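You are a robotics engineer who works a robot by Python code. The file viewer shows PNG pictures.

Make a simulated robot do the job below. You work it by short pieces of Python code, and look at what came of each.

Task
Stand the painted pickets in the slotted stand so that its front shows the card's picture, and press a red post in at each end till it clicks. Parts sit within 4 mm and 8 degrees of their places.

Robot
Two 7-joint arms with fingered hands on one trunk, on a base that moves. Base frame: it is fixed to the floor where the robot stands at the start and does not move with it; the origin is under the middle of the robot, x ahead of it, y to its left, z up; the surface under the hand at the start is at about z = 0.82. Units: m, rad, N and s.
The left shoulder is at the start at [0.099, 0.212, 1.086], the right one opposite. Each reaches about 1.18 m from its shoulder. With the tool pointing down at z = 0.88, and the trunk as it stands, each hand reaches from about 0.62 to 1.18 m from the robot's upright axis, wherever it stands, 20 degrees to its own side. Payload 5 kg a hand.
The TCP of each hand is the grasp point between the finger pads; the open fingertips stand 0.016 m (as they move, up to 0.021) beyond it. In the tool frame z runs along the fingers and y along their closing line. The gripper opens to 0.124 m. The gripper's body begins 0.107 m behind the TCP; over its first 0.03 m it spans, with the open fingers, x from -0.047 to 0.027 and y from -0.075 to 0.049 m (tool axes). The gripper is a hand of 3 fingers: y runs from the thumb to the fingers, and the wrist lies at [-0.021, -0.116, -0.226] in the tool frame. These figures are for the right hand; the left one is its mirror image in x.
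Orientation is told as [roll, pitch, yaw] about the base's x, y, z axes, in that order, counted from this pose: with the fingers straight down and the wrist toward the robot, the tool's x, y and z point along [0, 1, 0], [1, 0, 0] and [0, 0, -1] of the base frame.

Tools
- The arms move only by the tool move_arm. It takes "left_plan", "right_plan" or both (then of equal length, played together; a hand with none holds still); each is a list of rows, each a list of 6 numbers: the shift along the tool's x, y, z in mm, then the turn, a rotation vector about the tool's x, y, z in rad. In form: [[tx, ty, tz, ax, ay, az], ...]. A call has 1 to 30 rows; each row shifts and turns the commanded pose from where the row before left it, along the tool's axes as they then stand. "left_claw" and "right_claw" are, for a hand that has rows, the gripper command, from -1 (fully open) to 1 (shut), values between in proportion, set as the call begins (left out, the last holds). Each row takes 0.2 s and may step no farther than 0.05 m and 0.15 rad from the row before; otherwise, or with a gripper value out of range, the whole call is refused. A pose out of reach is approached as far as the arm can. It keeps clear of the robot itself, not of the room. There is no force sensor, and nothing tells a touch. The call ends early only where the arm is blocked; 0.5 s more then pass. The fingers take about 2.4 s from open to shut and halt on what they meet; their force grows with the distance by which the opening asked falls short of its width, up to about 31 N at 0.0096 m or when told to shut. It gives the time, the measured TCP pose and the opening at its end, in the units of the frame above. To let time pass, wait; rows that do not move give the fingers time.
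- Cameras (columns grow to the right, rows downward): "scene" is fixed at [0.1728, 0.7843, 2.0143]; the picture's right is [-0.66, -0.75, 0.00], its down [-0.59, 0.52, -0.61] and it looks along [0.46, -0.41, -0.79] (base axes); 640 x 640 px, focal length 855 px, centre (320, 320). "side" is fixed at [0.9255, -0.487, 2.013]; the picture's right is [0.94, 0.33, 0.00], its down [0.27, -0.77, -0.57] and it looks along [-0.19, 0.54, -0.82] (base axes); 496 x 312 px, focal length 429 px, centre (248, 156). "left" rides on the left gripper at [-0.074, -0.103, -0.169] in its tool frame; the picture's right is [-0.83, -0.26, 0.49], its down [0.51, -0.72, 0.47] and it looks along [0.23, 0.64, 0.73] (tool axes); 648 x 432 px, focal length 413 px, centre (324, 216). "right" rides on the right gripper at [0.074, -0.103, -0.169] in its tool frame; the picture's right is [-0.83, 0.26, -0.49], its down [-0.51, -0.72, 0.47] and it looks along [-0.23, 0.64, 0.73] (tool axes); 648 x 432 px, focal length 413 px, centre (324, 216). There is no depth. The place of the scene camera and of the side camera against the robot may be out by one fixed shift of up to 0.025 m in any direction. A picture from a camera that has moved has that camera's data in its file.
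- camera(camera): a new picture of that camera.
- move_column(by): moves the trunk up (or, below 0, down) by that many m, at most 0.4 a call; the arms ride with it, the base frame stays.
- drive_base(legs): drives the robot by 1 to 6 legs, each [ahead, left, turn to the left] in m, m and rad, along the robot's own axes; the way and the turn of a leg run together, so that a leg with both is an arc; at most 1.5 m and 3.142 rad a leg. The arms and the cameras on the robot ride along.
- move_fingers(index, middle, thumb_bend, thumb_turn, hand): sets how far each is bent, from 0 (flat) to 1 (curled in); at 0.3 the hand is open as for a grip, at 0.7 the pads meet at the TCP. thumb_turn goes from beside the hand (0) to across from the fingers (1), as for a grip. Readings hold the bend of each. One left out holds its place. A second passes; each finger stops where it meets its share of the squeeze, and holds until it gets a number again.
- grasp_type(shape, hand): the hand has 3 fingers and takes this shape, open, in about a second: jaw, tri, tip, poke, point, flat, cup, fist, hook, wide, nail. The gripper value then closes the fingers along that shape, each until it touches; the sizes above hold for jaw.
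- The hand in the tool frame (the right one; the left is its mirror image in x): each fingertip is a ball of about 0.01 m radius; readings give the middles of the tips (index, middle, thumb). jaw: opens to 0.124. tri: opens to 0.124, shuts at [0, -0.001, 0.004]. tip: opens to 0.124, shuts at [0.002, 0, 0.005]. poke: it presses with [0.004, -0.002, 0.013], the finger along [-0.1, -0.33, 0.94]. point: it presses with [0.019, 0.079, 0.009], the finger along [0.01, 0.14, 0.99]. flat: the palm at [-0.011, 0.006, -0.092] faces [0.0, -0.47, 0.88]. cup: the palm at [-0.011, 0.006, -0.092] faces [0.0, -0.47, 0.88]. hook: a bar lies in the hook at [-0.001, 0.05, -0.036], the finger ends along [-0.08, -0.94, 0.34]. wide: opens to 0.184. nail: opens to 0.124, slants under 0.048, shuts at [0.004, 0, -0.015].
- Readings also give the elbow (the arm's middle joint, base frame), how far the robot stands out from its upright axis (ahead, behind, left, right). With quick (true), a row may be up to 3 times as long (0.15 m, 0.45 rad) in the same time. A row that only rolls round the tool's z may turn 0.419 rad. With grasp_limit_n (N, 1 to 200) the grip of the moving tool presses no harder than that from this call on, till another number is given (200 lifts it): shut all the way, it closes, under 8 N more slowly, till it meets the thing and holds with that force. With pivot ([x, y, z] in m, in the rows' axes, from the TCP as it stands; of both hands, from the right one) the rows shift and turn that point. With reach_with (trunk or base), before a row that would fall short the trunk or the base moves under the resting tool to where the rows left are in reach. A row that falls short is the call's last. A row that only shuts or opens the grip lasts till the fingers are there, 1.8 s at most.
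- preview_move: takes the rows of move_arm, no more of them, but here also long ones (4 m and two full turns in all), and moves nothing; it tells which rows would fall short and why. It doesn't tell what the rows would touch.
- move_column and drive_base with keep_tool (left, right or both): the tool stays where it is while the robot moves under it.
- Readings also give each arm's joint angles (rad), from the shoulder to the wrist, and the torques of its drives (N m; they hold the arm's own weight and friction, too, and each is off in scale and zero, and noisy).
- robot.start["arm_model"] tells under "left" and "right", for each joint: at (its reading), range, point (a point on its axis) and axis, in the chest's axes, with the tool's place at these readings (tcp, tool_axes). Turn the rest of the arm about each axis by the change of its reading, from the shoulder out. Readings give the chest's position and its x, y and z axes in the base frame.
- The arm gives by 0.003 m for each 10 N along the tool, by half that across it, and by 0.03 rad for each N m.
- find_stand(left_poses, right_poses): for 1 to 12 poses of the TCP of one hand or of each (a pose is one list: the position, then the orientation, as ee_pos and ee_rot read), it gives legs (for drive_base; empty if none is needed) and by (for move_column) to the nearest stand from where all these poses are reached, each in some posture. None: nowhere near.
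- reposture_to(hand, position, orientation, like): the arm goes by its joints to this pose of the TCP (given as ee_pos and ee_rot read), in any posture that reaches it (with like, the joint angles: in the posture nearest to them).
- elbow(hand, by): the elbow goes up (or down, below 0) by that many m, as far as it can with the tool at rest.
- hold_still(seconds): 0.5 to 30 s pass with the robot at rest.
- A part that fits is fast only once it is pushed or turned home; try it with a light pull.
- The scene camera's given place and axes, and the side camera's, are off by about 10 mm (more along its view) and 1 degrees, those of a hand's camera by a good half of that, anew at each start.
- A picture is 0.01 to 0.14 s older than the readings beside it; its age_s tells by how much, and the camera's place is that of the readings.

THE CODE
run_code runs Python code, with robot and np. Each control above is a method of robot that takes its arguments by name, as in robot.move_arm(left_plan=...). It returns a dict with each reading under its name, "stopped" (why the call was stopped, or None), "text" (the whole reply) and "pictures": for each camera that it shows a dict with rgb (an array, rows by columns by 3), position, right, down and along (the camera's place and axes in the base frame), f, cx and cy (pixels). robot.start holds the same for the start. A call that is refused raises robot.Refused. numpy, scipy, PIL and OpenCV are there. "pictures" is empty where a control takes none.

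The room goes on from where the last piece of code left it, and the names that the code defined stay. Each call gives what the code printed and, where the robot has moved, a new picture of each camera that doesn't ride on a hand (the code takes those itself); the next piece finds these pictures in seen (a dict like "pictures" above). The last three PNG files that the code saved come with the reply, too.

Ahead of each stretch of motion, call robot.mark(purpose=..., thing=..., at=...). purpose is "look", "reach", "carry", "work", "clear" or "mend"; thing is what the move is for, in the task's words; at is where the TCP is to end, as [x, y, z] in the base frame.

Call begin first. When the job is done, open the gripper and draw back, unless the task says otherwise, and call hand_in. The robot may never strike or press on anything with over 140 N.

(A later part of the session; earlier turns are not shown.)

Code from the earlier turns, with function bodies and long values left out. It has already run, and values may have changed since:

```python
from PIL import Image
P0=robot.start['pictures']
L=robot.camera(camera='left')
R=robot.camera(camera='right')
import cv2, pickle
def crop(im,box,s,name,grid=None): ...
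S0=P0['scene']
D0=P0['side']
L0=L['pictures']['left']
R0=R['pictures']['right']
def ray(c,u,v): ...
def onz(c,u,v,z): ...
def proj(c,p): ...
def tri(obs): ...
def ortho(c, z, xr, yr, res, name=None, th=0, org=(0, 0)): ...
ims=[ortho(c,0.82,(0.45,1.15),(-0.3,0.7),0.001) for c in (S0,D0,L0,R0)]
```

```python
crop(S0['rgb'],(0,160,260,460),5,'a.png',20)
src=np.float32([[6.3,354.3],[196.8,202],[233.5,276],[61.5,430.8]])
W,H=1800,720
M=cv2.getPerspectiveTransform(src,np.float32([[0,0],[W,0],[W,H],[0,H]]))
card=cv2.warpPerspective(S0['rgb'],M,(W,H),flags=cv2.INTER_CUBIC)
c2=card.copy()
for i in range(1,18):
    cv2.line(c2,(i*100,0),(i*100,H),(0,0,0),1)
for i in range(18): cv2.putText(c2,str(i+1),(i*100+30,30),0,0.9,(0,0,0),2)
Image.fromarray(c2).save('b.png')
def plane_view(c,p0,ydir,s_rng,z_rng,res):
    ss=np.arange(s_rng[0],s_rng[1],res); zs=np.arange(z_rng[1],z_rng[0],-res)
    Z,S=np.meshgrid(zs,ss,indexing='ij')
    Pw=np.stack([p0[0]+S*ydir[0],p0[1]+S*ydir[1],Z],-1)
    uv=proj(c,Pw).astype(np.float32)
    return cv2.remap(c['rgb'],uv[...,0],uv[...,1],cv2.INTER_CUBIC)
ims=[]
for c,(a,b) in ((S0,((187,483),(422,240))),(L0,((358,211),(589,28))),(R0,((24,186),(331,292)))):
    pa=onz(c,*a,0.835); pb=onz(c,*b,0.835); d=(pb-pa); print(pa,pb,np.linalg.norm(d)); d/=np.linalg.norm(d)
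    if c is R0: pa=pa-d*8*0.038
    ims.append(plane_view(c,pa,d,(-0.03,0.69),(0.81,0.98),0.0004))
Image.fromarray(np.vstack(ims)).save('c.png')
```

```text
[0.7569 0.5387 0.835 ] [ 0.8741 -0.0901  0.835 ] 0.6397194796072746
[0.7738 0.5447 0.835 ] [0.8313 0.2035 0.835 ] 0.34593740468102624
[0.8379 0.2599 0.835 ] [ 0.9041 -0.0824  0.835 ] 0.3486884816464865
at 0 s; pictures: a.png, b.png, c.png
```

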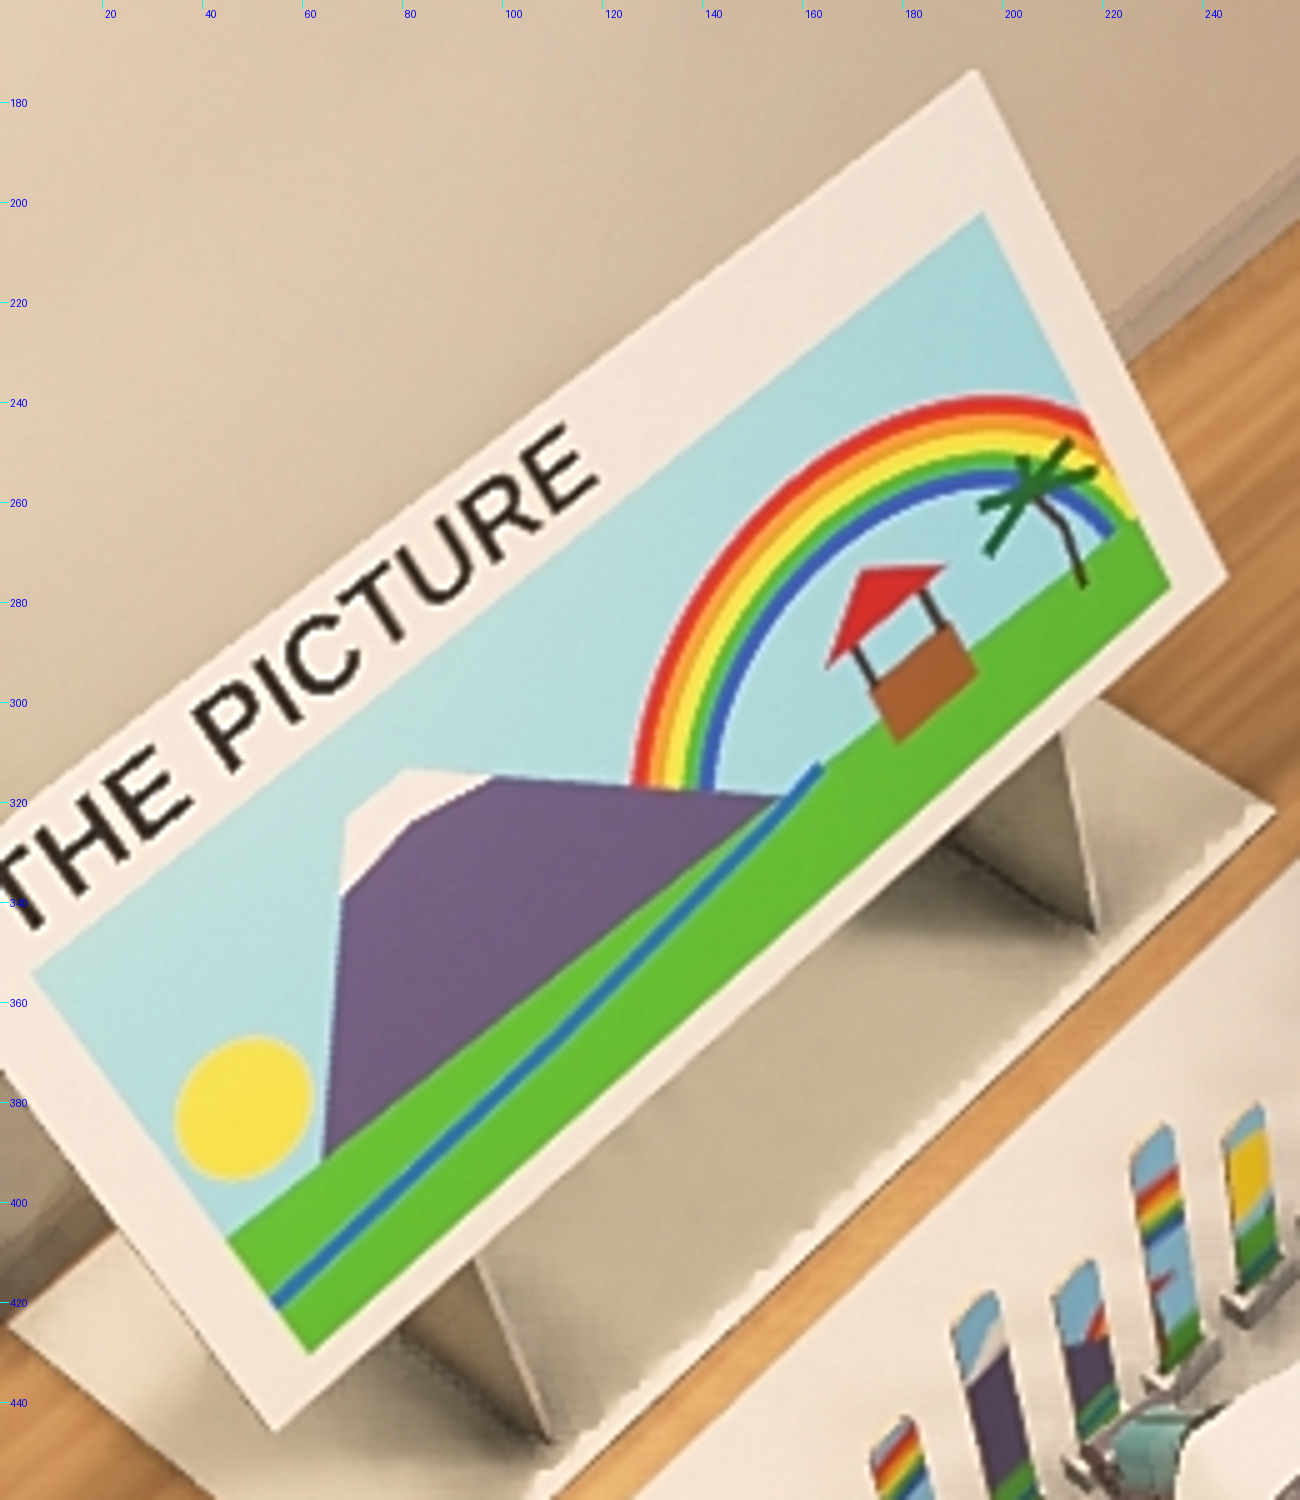

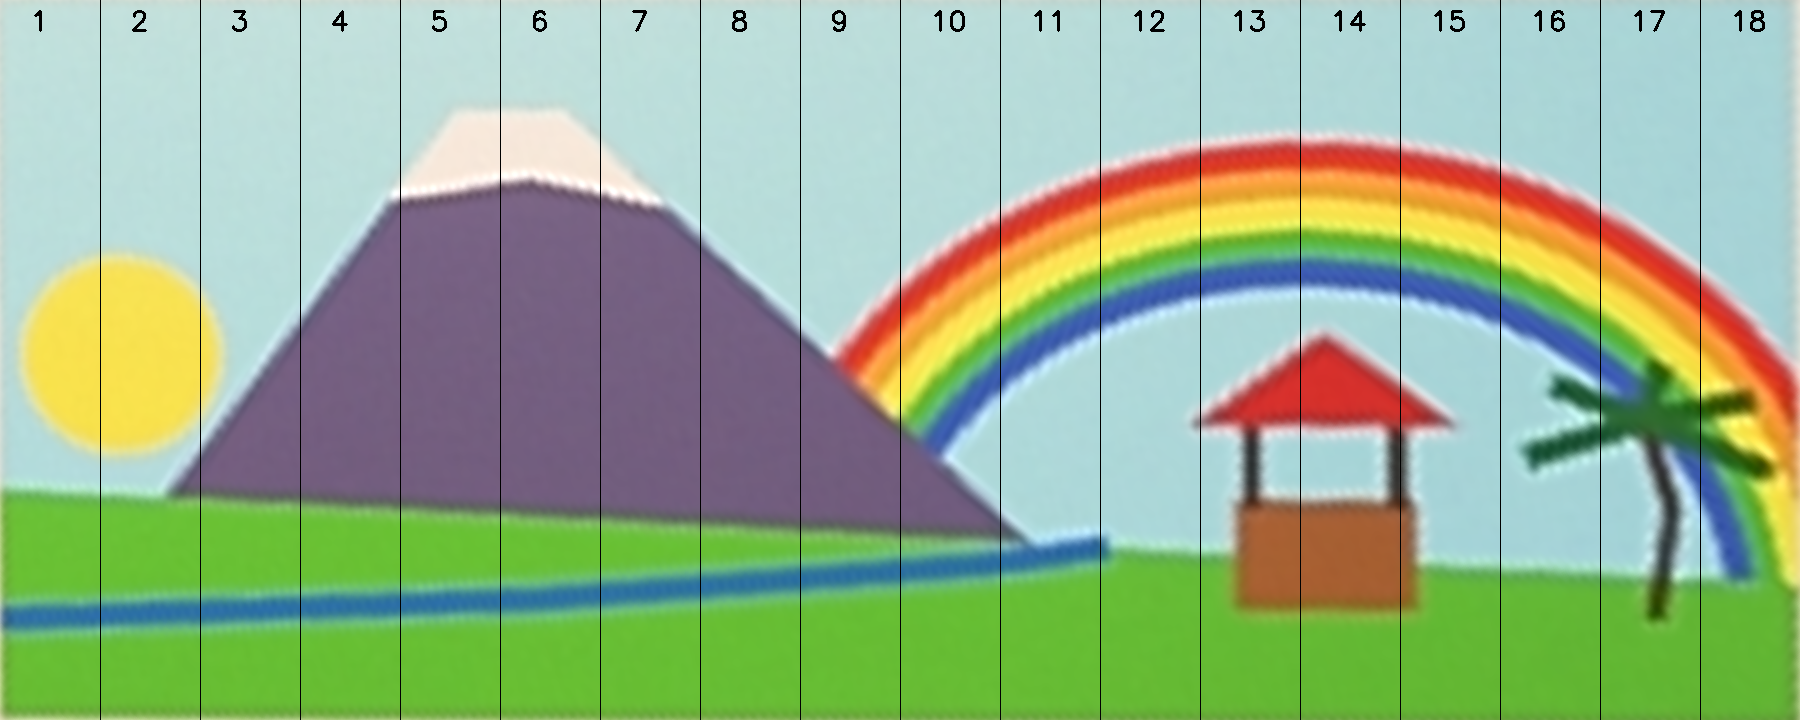

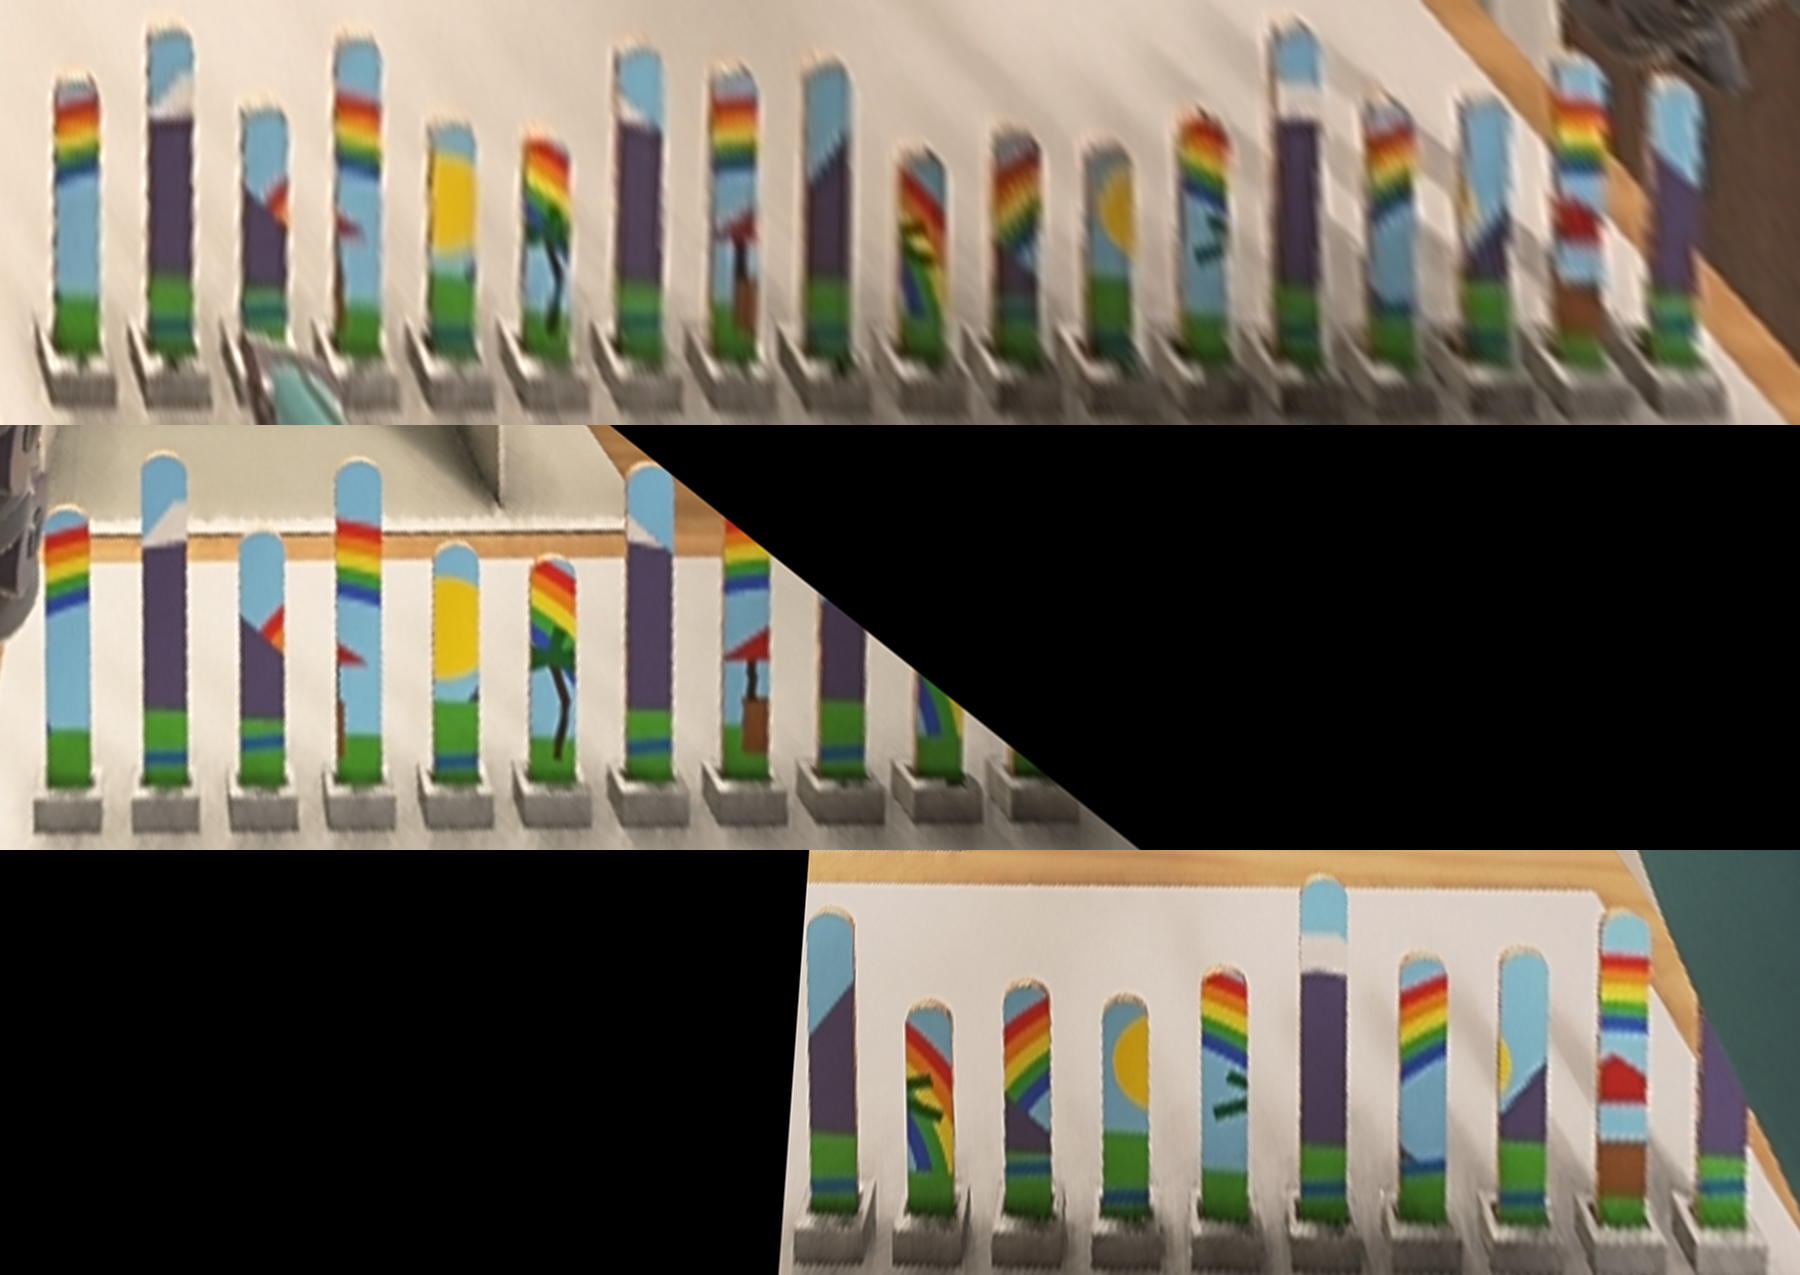

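```python
from scipy.spatial.transform import Rotation as Rot
from scipy.optimize import least_squares
SLOT={1:12,2:5,3:9,4:15,5:2,6:17,7:7,8:13,9:4,10:18,11:10,12:1,13:16,14:6,15:11,16:3,17:14,18:8}
R00=np.array([[0,1,0],[1,0,0],[0,0,-1.]])
def Rof(rpy): return Rot.from_euler('xyz',rpy).as_matrix()@R00
def rpyof(Rm): return Rot.from_matrix(Rm@R00.T).as_euler('xyz')
def rel(p0,R0_,p1,R1):
    return list(R0_.T@(np.asarray(p1)-p0)*1000)+list(Rot.from_matrix(R0_.T@R1).as_rotvec())
ST=robot.start
TH=np.radians(10.3)
ex=np.array([np.cos(TH),np.sin(TH),0]); ey=np.array([-np.sin(TH),np.cos(TH),0]); ez=np.array([0,0,1.])
Hp=lambda i: np.array([0.775,0.545,0])-ey*0.038*(i-1)
Sp=lambda j: np.array([0.605,0.395,0])-ey*(0.028+0.0212*(j-1))
Rg=Rof([0,0,TH])
def prev(hand,pts,Rs=None):
    p=np.array(ST[hand+'_ee_pos']);Rm=Rof(ST[hand+'_ee_rot']);rows=[]
    for k,q in enumerate(pts):
        Rn=Rg if Rs is None else Rs[k]
        rows.append([float(x) for x in rel(p,Rm,q,Rn)]);p=np.asarray(q);Rm=Rn
    r=robot.preview_move(**{hand+'_plan':rows})
    return r
for pts in ([Hp(1)+ez*1.0,Hp(1)+ez*.93,Sp(1)+ez*1.0,Sp(1)+ez*.92,Sp(9)+ez*1.0,Sp(9)+ez*.92],[Sp(1)+ez*1.0,Sp(18)+ez*1.0,Sp(18)+ez*.92,Hp(18)+ez*1.0,Hp(18)+ez*.93]):
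    r=prev('left',pts); print(r['text']); print('--')
r=prev('right',[Sp(18)+ez*1.0,Sp(18)+ez*.92,Hp(18)+ez*1.0,Hp(18)+ez*.93,Hp(9)+ez*1.0,Sp(9)+ez*0.98,Sp(1)+ez*0.98]); print(r['text'])
poses=[list(q)+[0,0,TH] for q in (Hp(1)+ez*1.02,Hp(1)+ez*.92,Hp(18)+ez*1.02,Hp(18)+ez*.92,Sp(1)+ez*1.0,Sp(9)+ez*1.02,Sp(18)+ez*1.0,Sp(18)+ez*.9,Sp(1)+ez*.9)]
print(robot.find_stand(left_poses=[[float(x) for x in p] for p in poses])['text'])
```

```text
every row is in reach
left fingertips at the last pose, as now bent (base frame): [[0.713, 0.205, 0.915], [0.708, 0.23, 0.914], [0.57, 0.189, 0.917]]
--
left hand would fall short: row 2, 4, 5 (row 2: the arm would meet the other arm; short by 0.03 m and 0.0 rad; another posture of the arm reaches the last pose; with reach_with the robot looks for a place from which the rows are in reach)
left fingertips at the last pose, as now bent (base frame): [[0.963, -0.086, 0.925], [0.958, -0.061, 0.924], [0.82, -0.102, 0.927]]
--
every row is in reach
right fingertips at the last pose, as now bent (base frame): [[0.678, 0.388, 0.976], [0.684, 0.364, 0.975], [0.539, 0.354, 0.978]]
legs: [[0.0, 0.0, -0.262]]
by: 0.0
at 0 s; pictures: scene, side
```

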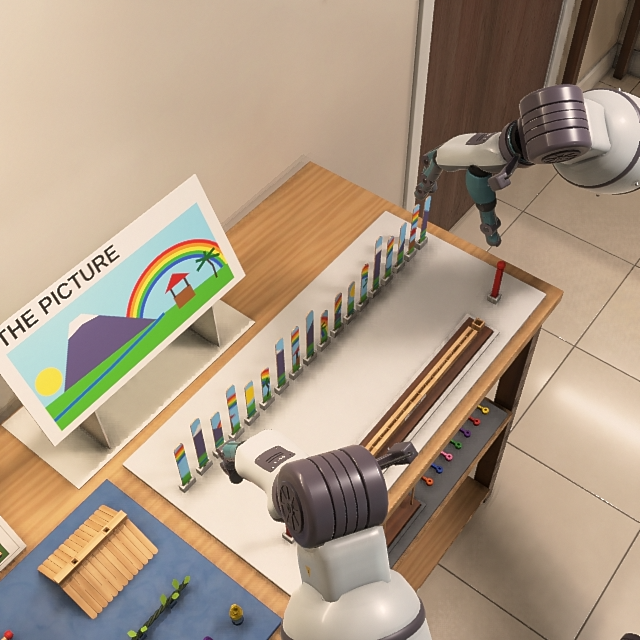

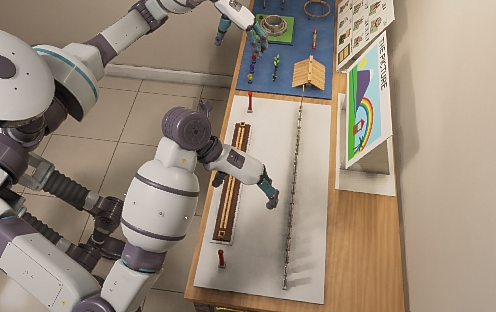

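```python
AM=ST['arm_model']
def fk(hand,q,rd=None,full=False):
    rd=rd or ST
    m=AM[hand]; T=np.eye(4); pts=[]
    for i in range(7):
        a=np.array(m['axis'][i]);a=a/np.linalg.norm(a);p=np.array(m['point'][i])
        pts.append(T[:3,:3]@p+T[:3,3])
        Ri=Rot.from_rotvec(a*(q[i]-m['at'][i])).as_matrix()
        Ti=np.eye(4);Ti[:3,:3]=Ri;Ti[:3,3]=p-Ri@p
        T=T@Ti
    p=T[:3,:3]@np.array(m['tcp'])+T[:3,3]; Rm=T[:3,:3]@np.array(m['tool_axes']).T
    C=np.array(rd['chest axes']).T; c=np.array(rd['chest position'])
    if full: return C@p+c,C@Rm,[C@x+c for x in pts]
    return C@p+c,C@Rm
for h in ('left','right'):
    p,Rm=fk(h,ST[h+'_joint angles']); print(p,rpyof(Rm))
def ik(hand,p,Rm,q0,rd=None):
    rg=np.array(AM[hand]['range']); mid=rg.mean(1); hw=(rg[:,1]-rg[:,0])/2
    def f(q):
        pp,RR=fk(hand,q,rd)
        return np.r_[(pp-p)*100,Rot.from_matrix(RR@Rm.T).as_rotvec()*30,0.05*((q-mid)/hw)**6,0.01*(q-q0)]
    r=least_squares(f,np.clip(q0,rg[:,0]+1e-3,rg[:,1]-1e-3),bounds=(rg[:,0],rg[:,1]))
    return r.x,np.linalg.norm(r.fun[:6])
for h in ('left','right'):
    q=np.array(ST[h+'_joint angles'])
    for nm,pt in [('H1',Hp(1)+ez*.95),('H9',Hp(9)+ez*.95),('H18',Hp(18)+ez*.95),('S1',Sp(1)+ez*.93),('S1h',Sp(1)+ez*1.03),('S9',Sp(9)+ez*.93),('S9h',Sp(9)+ez*1.03),('S18',Sp(18)+ez*.93),('S18h',Sp(18)+ez*1.03)]:
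        qq,e=ik(h,pt,Rg,q); print(h,nm,np.round(qq,2),round(e,3),np.round(fk(h,qq,full=True)[2][3],2))
```

```text
[0.5489 0.533  1.0734] [ 0.0005 -0.0007 -0.0001]
[0.7397 0.0204 1.0925] [-0.001   0.0009 -0.0026]
left H1 [-0.04  1.89  0.64  1.72  1.44 -0.94  0.66] 0.0 [0.23 0.66 1.21]
left H9 [-0.48  2.26  1.15  1.83  1.23 -1.17  1.21] 0.0 [0.4  0.56 1.22]
left H18 [-0.83  2.57  1.57  1.77  1.01 -1.25  1.44] 11.478 [0.52 0.44 1.13]
left S1 [ 0.2   1.77  0.52  2.34  1.18 -1.2   1.16] 0.0 [0.18 0.68 1.18]
left S1h [ 0.37  1.84  0.57  2.27  1.4  -1.28  1.07] 0.0 [0.17 0.67 1.22]
left S9 [-0.28  2.16  1.    2.34  1.16 -1.28  1.58] 0.0 [0.34 0.59 1.25]
left S9h [-0.1   2.17  1.04  2.27  1.39 -1.32  1.45] 0.0 [0.31 0.59 1.3 ]
left S18 [-0.67  2.54  1.44  2.15  1.13 -1.57  1.74] 0.0 [0.5  0.45 1.19]
left S18h [-0.5   2.55  1.47  2.09  1.32 -1.58  1.66] 0.0 [0.48 0.45 1.26]
right H1 [ 2.34 -0.4  -1.57  0.96  1.09 -1.25  1.27] 5.699 [0.52 0.01 1.15]
right H9 [ 2.23  0.07 -1.42  1.4   0.99 -1.45  1.14] 0.0 [ 0.58 -0.21  1.11]
right H18 [ 2.08  0.61 -1.21  1.61  1.03 -1.39  0.76] 0.0 [ 0.51 -0.46  1.05]
right S1 [ 2.39 -0.13 -1.59  1.66  1.11 -1.55  1.64] 0.0 [ 0.56 -0.11  1.17]
right S1h [ 2.51 -0.13 -1.49  1.61  1.24 -1.59  1.56] 0.0 [ 0.55 -0.11  1.23]
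right S9 [ 2.37  0.22 -1.58  1.96  1.08 -1.53  1.58] 0.0 [ 0.57 -0.28  1.17]
right S9h [ 2.48  0.22 -1.48  1.91  1.23 -1.59  1.5 ] 0.0 [ 0.56 -0.28  1.22]
right S18 [ 2.26  0.63 -1.48  2.15  1.06 -1.5   1.34] 0.0 [ 0.51 -0.47  1.12]
right S18h [ 2.4   0.62 -1.41  2.09  1.23 -1.55  1.28] 0.0 [ 0.5  -0.46  1.18]
at 0 s; pictures: none, as the robot has not moved
```

```python
crop(L0['rgb'],(420,150,648,330),7,'a.png',10)
from PIL import ImageDraw
def draw_pts(c,pts,box,s,name,rad=None,lines=None,grid=10):
    crop(c['rgb'],box,s,name,grid)
    a=Image.open(name); d=ImageDraw.Draw(a)
    for k,p in enumerate(pts):
        u,v=proj(c,p); X=(u-box[0]+0.5)*s;Y=(v-box[1]+0.5)*s
        r=2
        if rad: r=rad*c['f']/((np.asarray(p)-c['position'])@c['along'])*s
        d.ellipse([X-r,Y-r,X+r,Y+r],outline=(255,0,255))
    for ln in (lines or []):
        uv=proj(c,np.array(ln)); d.line([((u-box[0]+.5)*s,(v-box[1]+.5)*s) for u,v in uv],fill=(255,0,255))
    a.save(name)
def tips(rd,h): return np.array(rd[h+'_ee_pos'])+np.array(rd[h+'_fingertips'])@Rof(rd[h+'_ee_rot']).T
draw_pts(R0,tips(ST,'right'),(230,100,480,432),4,'b.png',0.01)
draw_pts(S0,np.vstack([tips(ST,'right'),tips(ST,'left')]),(400,130,530,270),8,'c.png',0.01)
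```

```text
at 0 s; pictures: a.png, b.png, c.png
```

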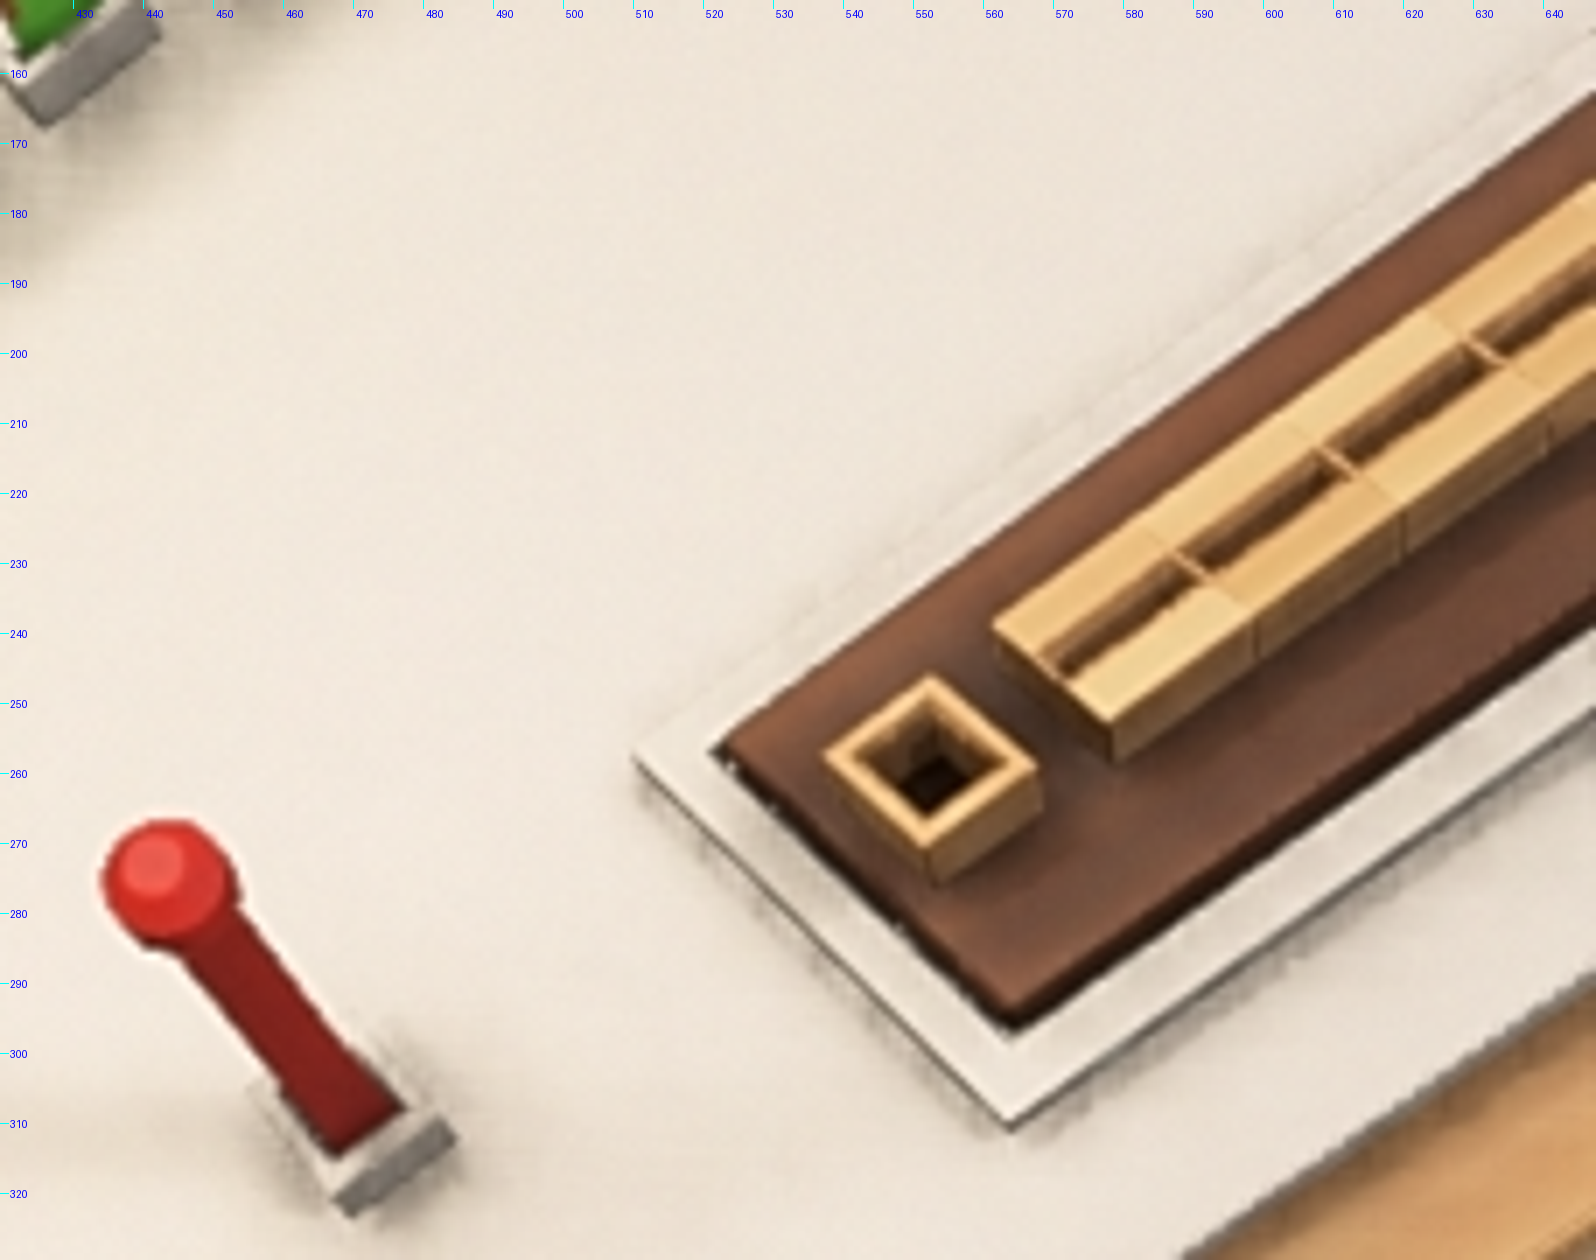

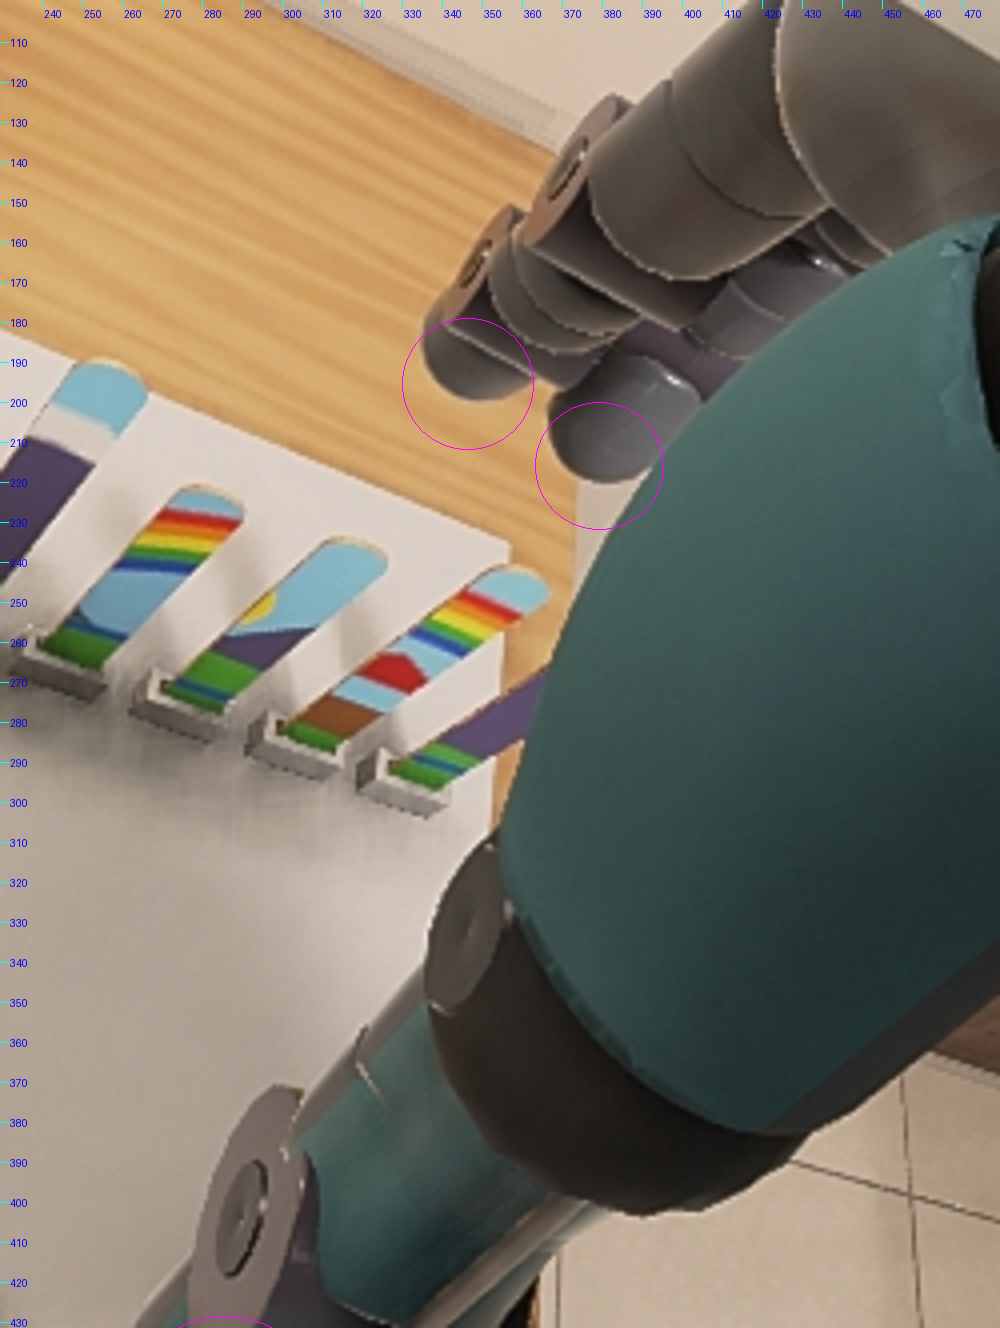

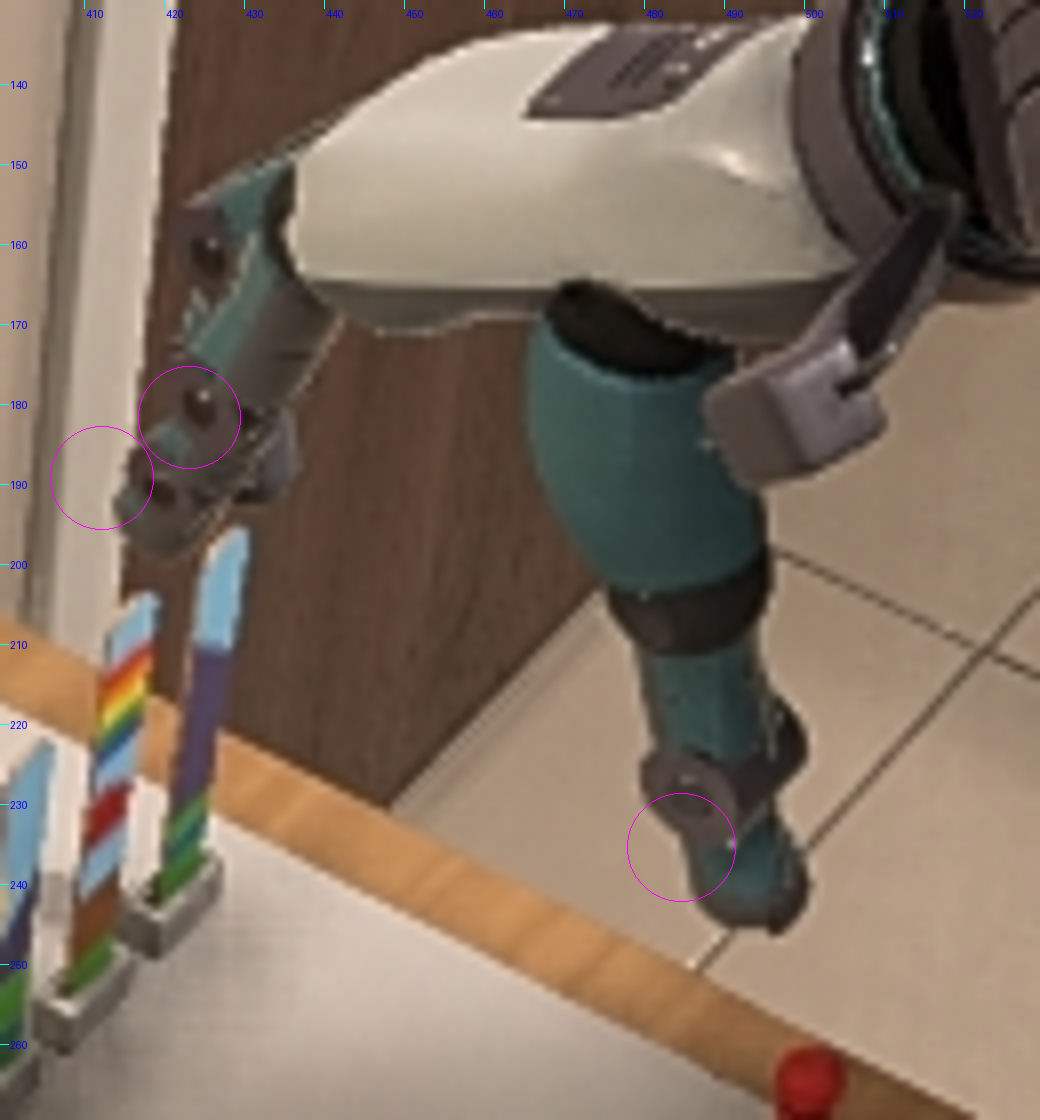

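```python
VIEWS=[]   # (name, hand, picture, readings)
VIEWS.append(dict(n='R0',hand='right',pic=R0,rd=ST)); VIEWS.append(dict(n='L0',hand='left',pic=L0,rd=ST))
CUR=dict(ST)
CMD={h:(np.array(ST[h+'_ee_pos']),Rof(ST[h+'_ee_rot'])) for h in ('left','right')}
def upd(r):
    global CUR
    CUR={**CUR,**{k:v for k,v in r.items() if k!='pictures'}}
    return r
def pose(h,rd=None):
    rd=rd or CUR
    return np.array(rd[h+'_ee_pos']),Rof(rd[h+'_ee_rot'])
def claw_for(op): return float(np.clip(1-2*op/0.124,-1,1))
def rows_from(h,poses):
    p,Rm=CMD[h]; rows=[]
    for q,Rn in poses:
        rows.append([float(x) for x in rel(p,Rm,q,Rn)]); p,Rm=np.asarray(q),Rn
    return rows
def path(h,way,R1=None,vmax=0.04,acc=0.02,blend=0.03,vend=None,nmin=1):
    # rounded polyline from the commanded pose, eased at both ends
    p0,Ra=CMD[h]; R1=Ra if R1 is None else R1
    W=[np.asarray(p0,float)]+[np.asarray(w,float) for w in way]
    bl=blend if hasattr(blend,'__len__') else [blend]*len(W)
    pts=[W[0]]
    for k in range(1,len(W)-1):
        a,b,c=W[k-1],W[k],W[k+1]
        la,lc=np.linalg.norm(a-b),np.linalg.norm(c-b)
        if la<1e-6 or lc<1e-6: continue
        r=bl[k-1]
        ra=min(r,la*(1.0 if k==1 else 0.5)); rc=min(r,lc*(1.0 if k==len(W)-2 else 0.5))
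        A=b+(a-b)/la*ra; C=b+(c-b)/lc*rc
        for t in np.linspace(0,1,12): pts.append((1-t)**2*A+2*t*(1-t)*b+t*t*C)
    pts.append(W[-1]); pts=np.array(pts)
    s=np.r_[0,np.cumsum(np.linalg.norm(np.diff(pts,axis=0),axis=1))]; Ltot=s[-1]
    rv=Rot.from_matrix(Ra.T@R1).as_rotvec(); ve=acc if vend is None else vend
    n=max(nmin,1)
    while True:
        v=np.array([min(vmax,acc*(i+1),ve+acc*(n-1-i)) for i in range(n)])
        if v.sum()>=Ltot and np.linalg.norm(rv)*v.max()/v.sum()<0.12: break
        n+=1
    f=np.cumsum(v)/v.sum()
    return [(np.array([np.interp(x*Ltot,s,pts[:,k]) for k in range(3)]),Ra@Rot.from_rotvec(rv*x).as_matrix()) for x in f]
def run(h,poses,claw=None,show=True,**kw):
    rows=rows_from(h,poses); a={h+'_plan':rows}
    if claw is not None: a[h+'_claw']=claw
    r=upd(robot.move_arm(**a,**kw)); CMD[h]=(np.array(poses[-1][0]),poses[-1][1])
    p,Rm=pose(h)
    if r['stopped'] or show:
        print(h,'t',r['time'],'rows',len(rows),'stopped',r['stopped'],'pos',p,'err mm',np.round((p-CMD[h][0])*1000,1),'rot err',np.round(Rot.from_matrix(Rm@CMD[h][1].T).as_rotvec(),4),'open',r[h+'_opening'])
    if r['stopped']: print(r['text'])
    return r
def snap(h,name):
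    pic=robot.camera(camera=h)['pictures'][h]
    v=dict(n=name,hand=h,pic=pic,rd=dict(CUR)); VIEWS.append(v); return v
tgt=Hp(13)+ez*1.03
robot.mark(purpose='reach',thing='picket for slot 16',at=[float(x) for x in Hp(13)+ez*0.925])
r=upd(robot.grasp_type(shape='tip',hand='right')); print(r['right_fingertips'],r['right_bend'])
v1=snap('right','R1')
r=run('right',path('right',[tgt],Rg,nmin=6),claw=claw_for(0.04))
print(r['text'])
v2=snap('right','R2')
Image.fromarray(v1['pic']['rgb']).resize((1296,864),Image.BICUBIC).save('a.png')
draw_pts(v2['pic'],tips(CUR,'right'),(0,0,648,432),2.5,'b.png',0.01,grid=20)
```

```text
[[0.0009, 0.0671, 0.0039], [-0.0137, -0.0035, -0.0513], [0.0005, -0.0711, 0.0015]] [0.32, 0.9, 0.3, 0.97]
right t 2.6 rows 6 stopped None pos [0.857  0.0919 1.0295] err mm [ 0.5 -4.4 -0.5] rot err [0.0044 0.0038 0.0002] open 0.0411
time: 2.6
left_ee_pos: [0.5466, 0.5323, 1.0728]
left_ee_rot: [0.0, -0.002, 0.0]
left_opening: 0.1233
left_shape: jaw
left_bend: [0.3, 0.3, 0.3, 0.97]
left_fingertips: [[-0.0096, 0.0715, 0.0048], [0.016, 0.0709, 0.0049], [0.0002, -0.0722, 0.0018]]
left_joint angles: [0.726, 1.323, 0.635, 2.094, 1.421, -1.735, 0.372]
left_joint torques: [11.82, 43.11, 12.19, 0.3, -0.04, 1.77, 0.35]
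left_elbow: [0.1378, 0.6805, 0.9917]
right_ee_pos: [0.857, 0.0919, 1.0295]
right_ee_rot: [0.005, 0.003, 0.18]
right_opening: 0.0411
right_shape: tip
right_bend: [0.58, 0.93, 0.55, 1.0]
right_fingertips: [[0.0009, 0.0268, 0.0041], [-0.0127, -0.003, -0.0572], [0.0003, -0.0343, 0.0039]]
right_joint angles: [2.162, 0.286, -1.147, 1.508, 0.967, -1.597, 0.901]
right_joint torques: [46.36, -1.55, 17.44, 1.98, -0.93, 0.59, -0.42]
right_elbow: [0.5681, -0.3134, 1.0799]
right joints allow a turn about the tool's z of: [2.094, -2.269]
trunk travel left (down, up): [-0.275, 0.288]
robot x, y, heading: [0.0006, -0.0014, -0.003]
stands out: [0.915, 0.297, 0.764, 0.405]
chest position: [0.0819, 0.0002, 1.0975]
chest axes: [[0.8069, 0.0001, -0.5907], [0.0001, 1.0, 0.0002], [0.5907, -0.0002, 0.8069]]
at 3 s; pictures: scene, side, a.png, b.png
```

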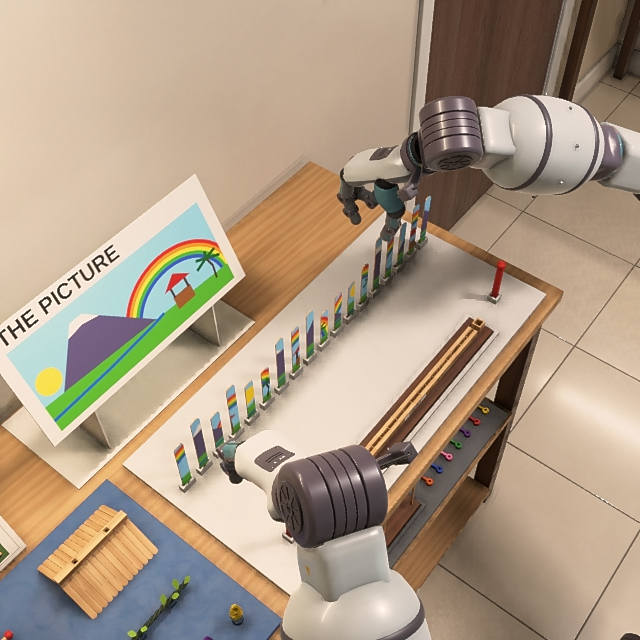

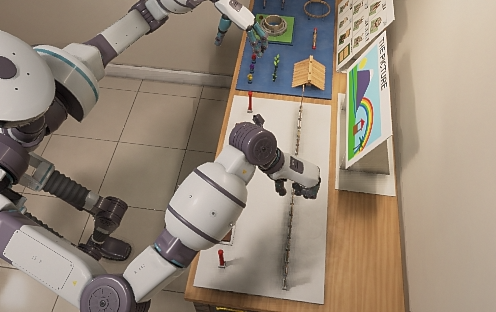

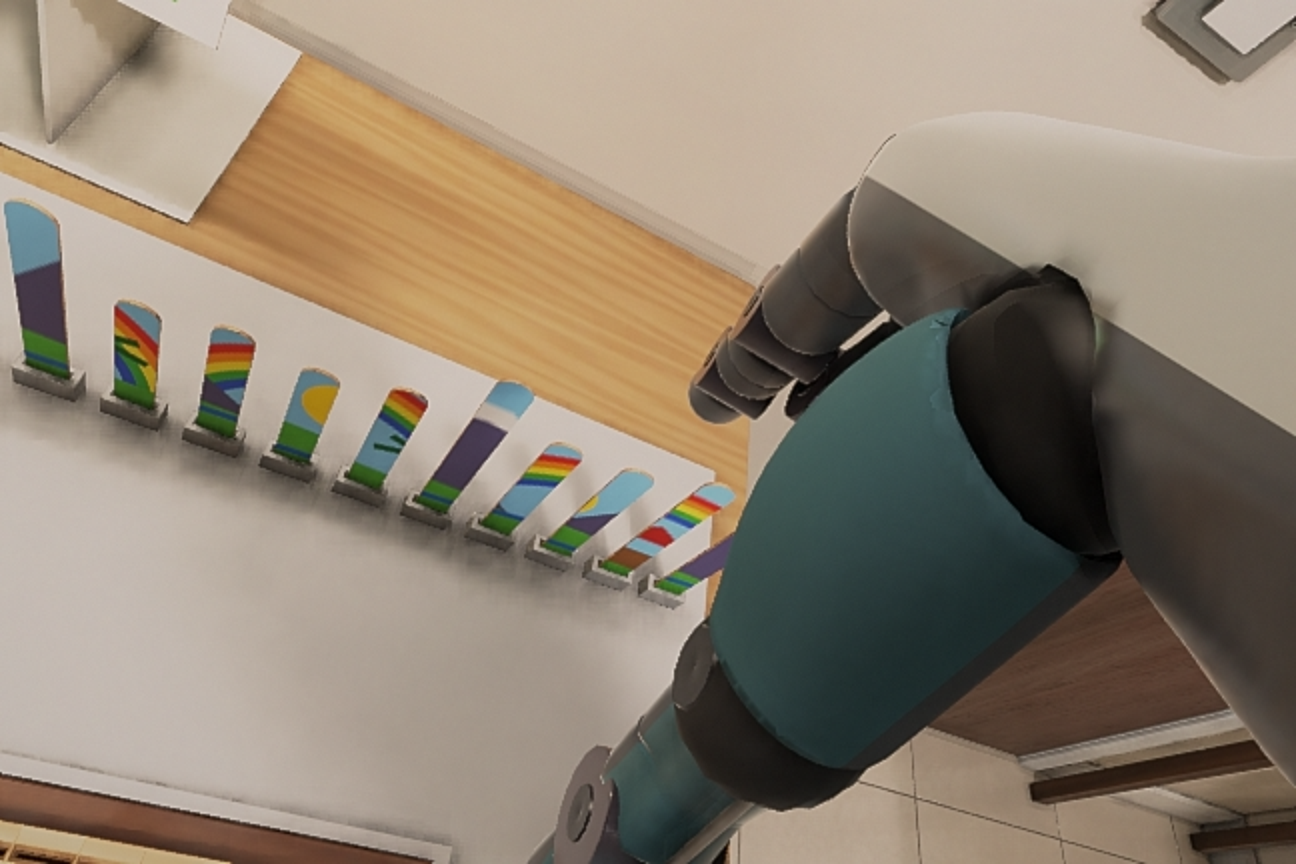

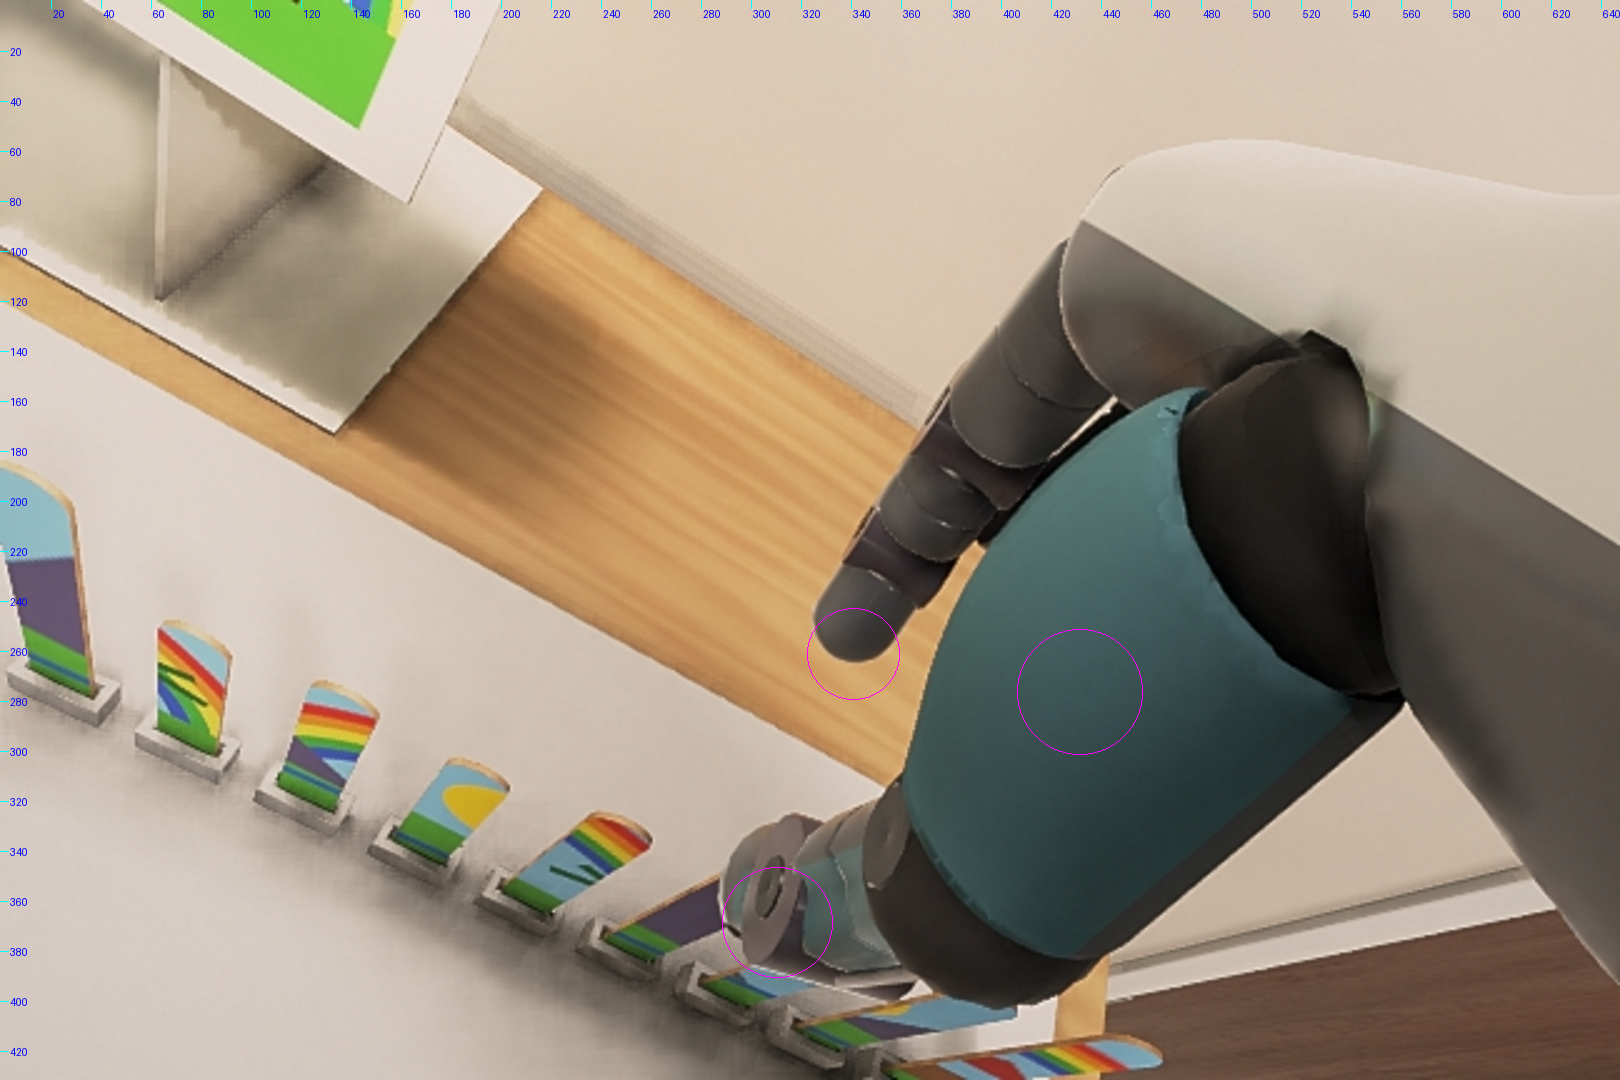

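```python
def cam_in_tool(v):
    p,Rm=pose(v['hand'],v['rd']); c=v['pic']
    Rc=np.array([c['right'],c['down'],c['along']]).T
    return Rm.T@(c['position']-p),Rm.T@Rc
for v in VIEWS: print(v['n'],*cam_in_tool(v),v['pic']['position'])
x=robot.camera(camera='right'); print(x['text'],x['taken']); print(x['pictures']['right']['position'])
d=np.abs(x['pictures']['right']['rgb'].astype(int)-v2['pic']['rgb']).max(2); print(d.mean())
Image.fromarray(np.clip(d*3,0,255).astype(np.uint8)).save('a.png')
print(fk('right',CUR['right_joint angles'],CUR)[0])
```

```text
R0 [ 0.0729 -0.1036 -0.1683] [[-0.8306 -0.5063 -0.2319]
 [ 0.261  -0.7217  0.6411]
 [-0.4919  0.4719  0.7316]] [0.6348 0.0953 1.2602]
L0 [-0.0714 -0.1041 -0.1676] [[-0.8298  0.5073  0.2324]
 [-0.2629 -0.7227  0.6391]
 [ 0.4922  0.4693  0.7332]] [0.4422 0.4612 1.24  ]
R1 [ 0.0729 -0.1037 -0.1682] [[-0.8306 -0.5062 -0.232 ]
 [ 0.2608 -0.7217  0.6412]
 [-0.492   0.472   0.7315]] [0.6347 0.0953 1.2602]
R2 [ 0.0737 -0.1027 -0.1682] [[-0.8302 -0.5065 -0.2332]
 [ 0.2604 -0.7219  0.6411]
 [-0.493   0.4715  0.7311]] [0.7434 0.1453 1.1984]
taken 
[0.7434 0.1453 1.1984]
11.564400434385002
[0.8567 0.0932 1.0289]
at 3 s; pictures: a.png
```

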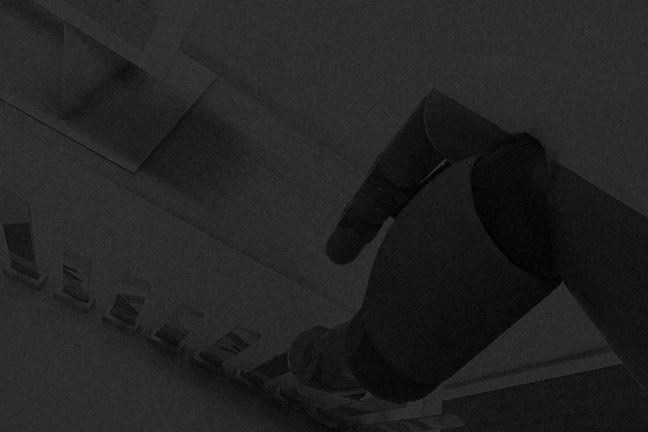

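```python
import time
S2=seen['scene']; D2=seen['side']
def avg_pic(cam,n=6):
    ps=[robot.camera(camera=cam)['pictures'][cam] for _ in range(n)]
    a=np.array([p['rgb'].astype(float) for p in ps]); m=a.mean((1,2),keepdims=True)
    out=dict(ps[-1]); out['rgb']=np.clip((a/m*m.mean(0)).mean(0)+.5,0,255).astype(np.uint8); return out
v2['pic']=avg_pic('right')
crop(v2['pic']['rgb'],(0,230,200,370),8,'a.png',10)
crop(v2['pic']['rgb'],(170,290,370,432),8,'b.png',10)
crop(R0['rgb'],(0,90,200,260),8,'c.png',10)
```

```text
at 3 s; pictures: a.png, b.png, c.png
```

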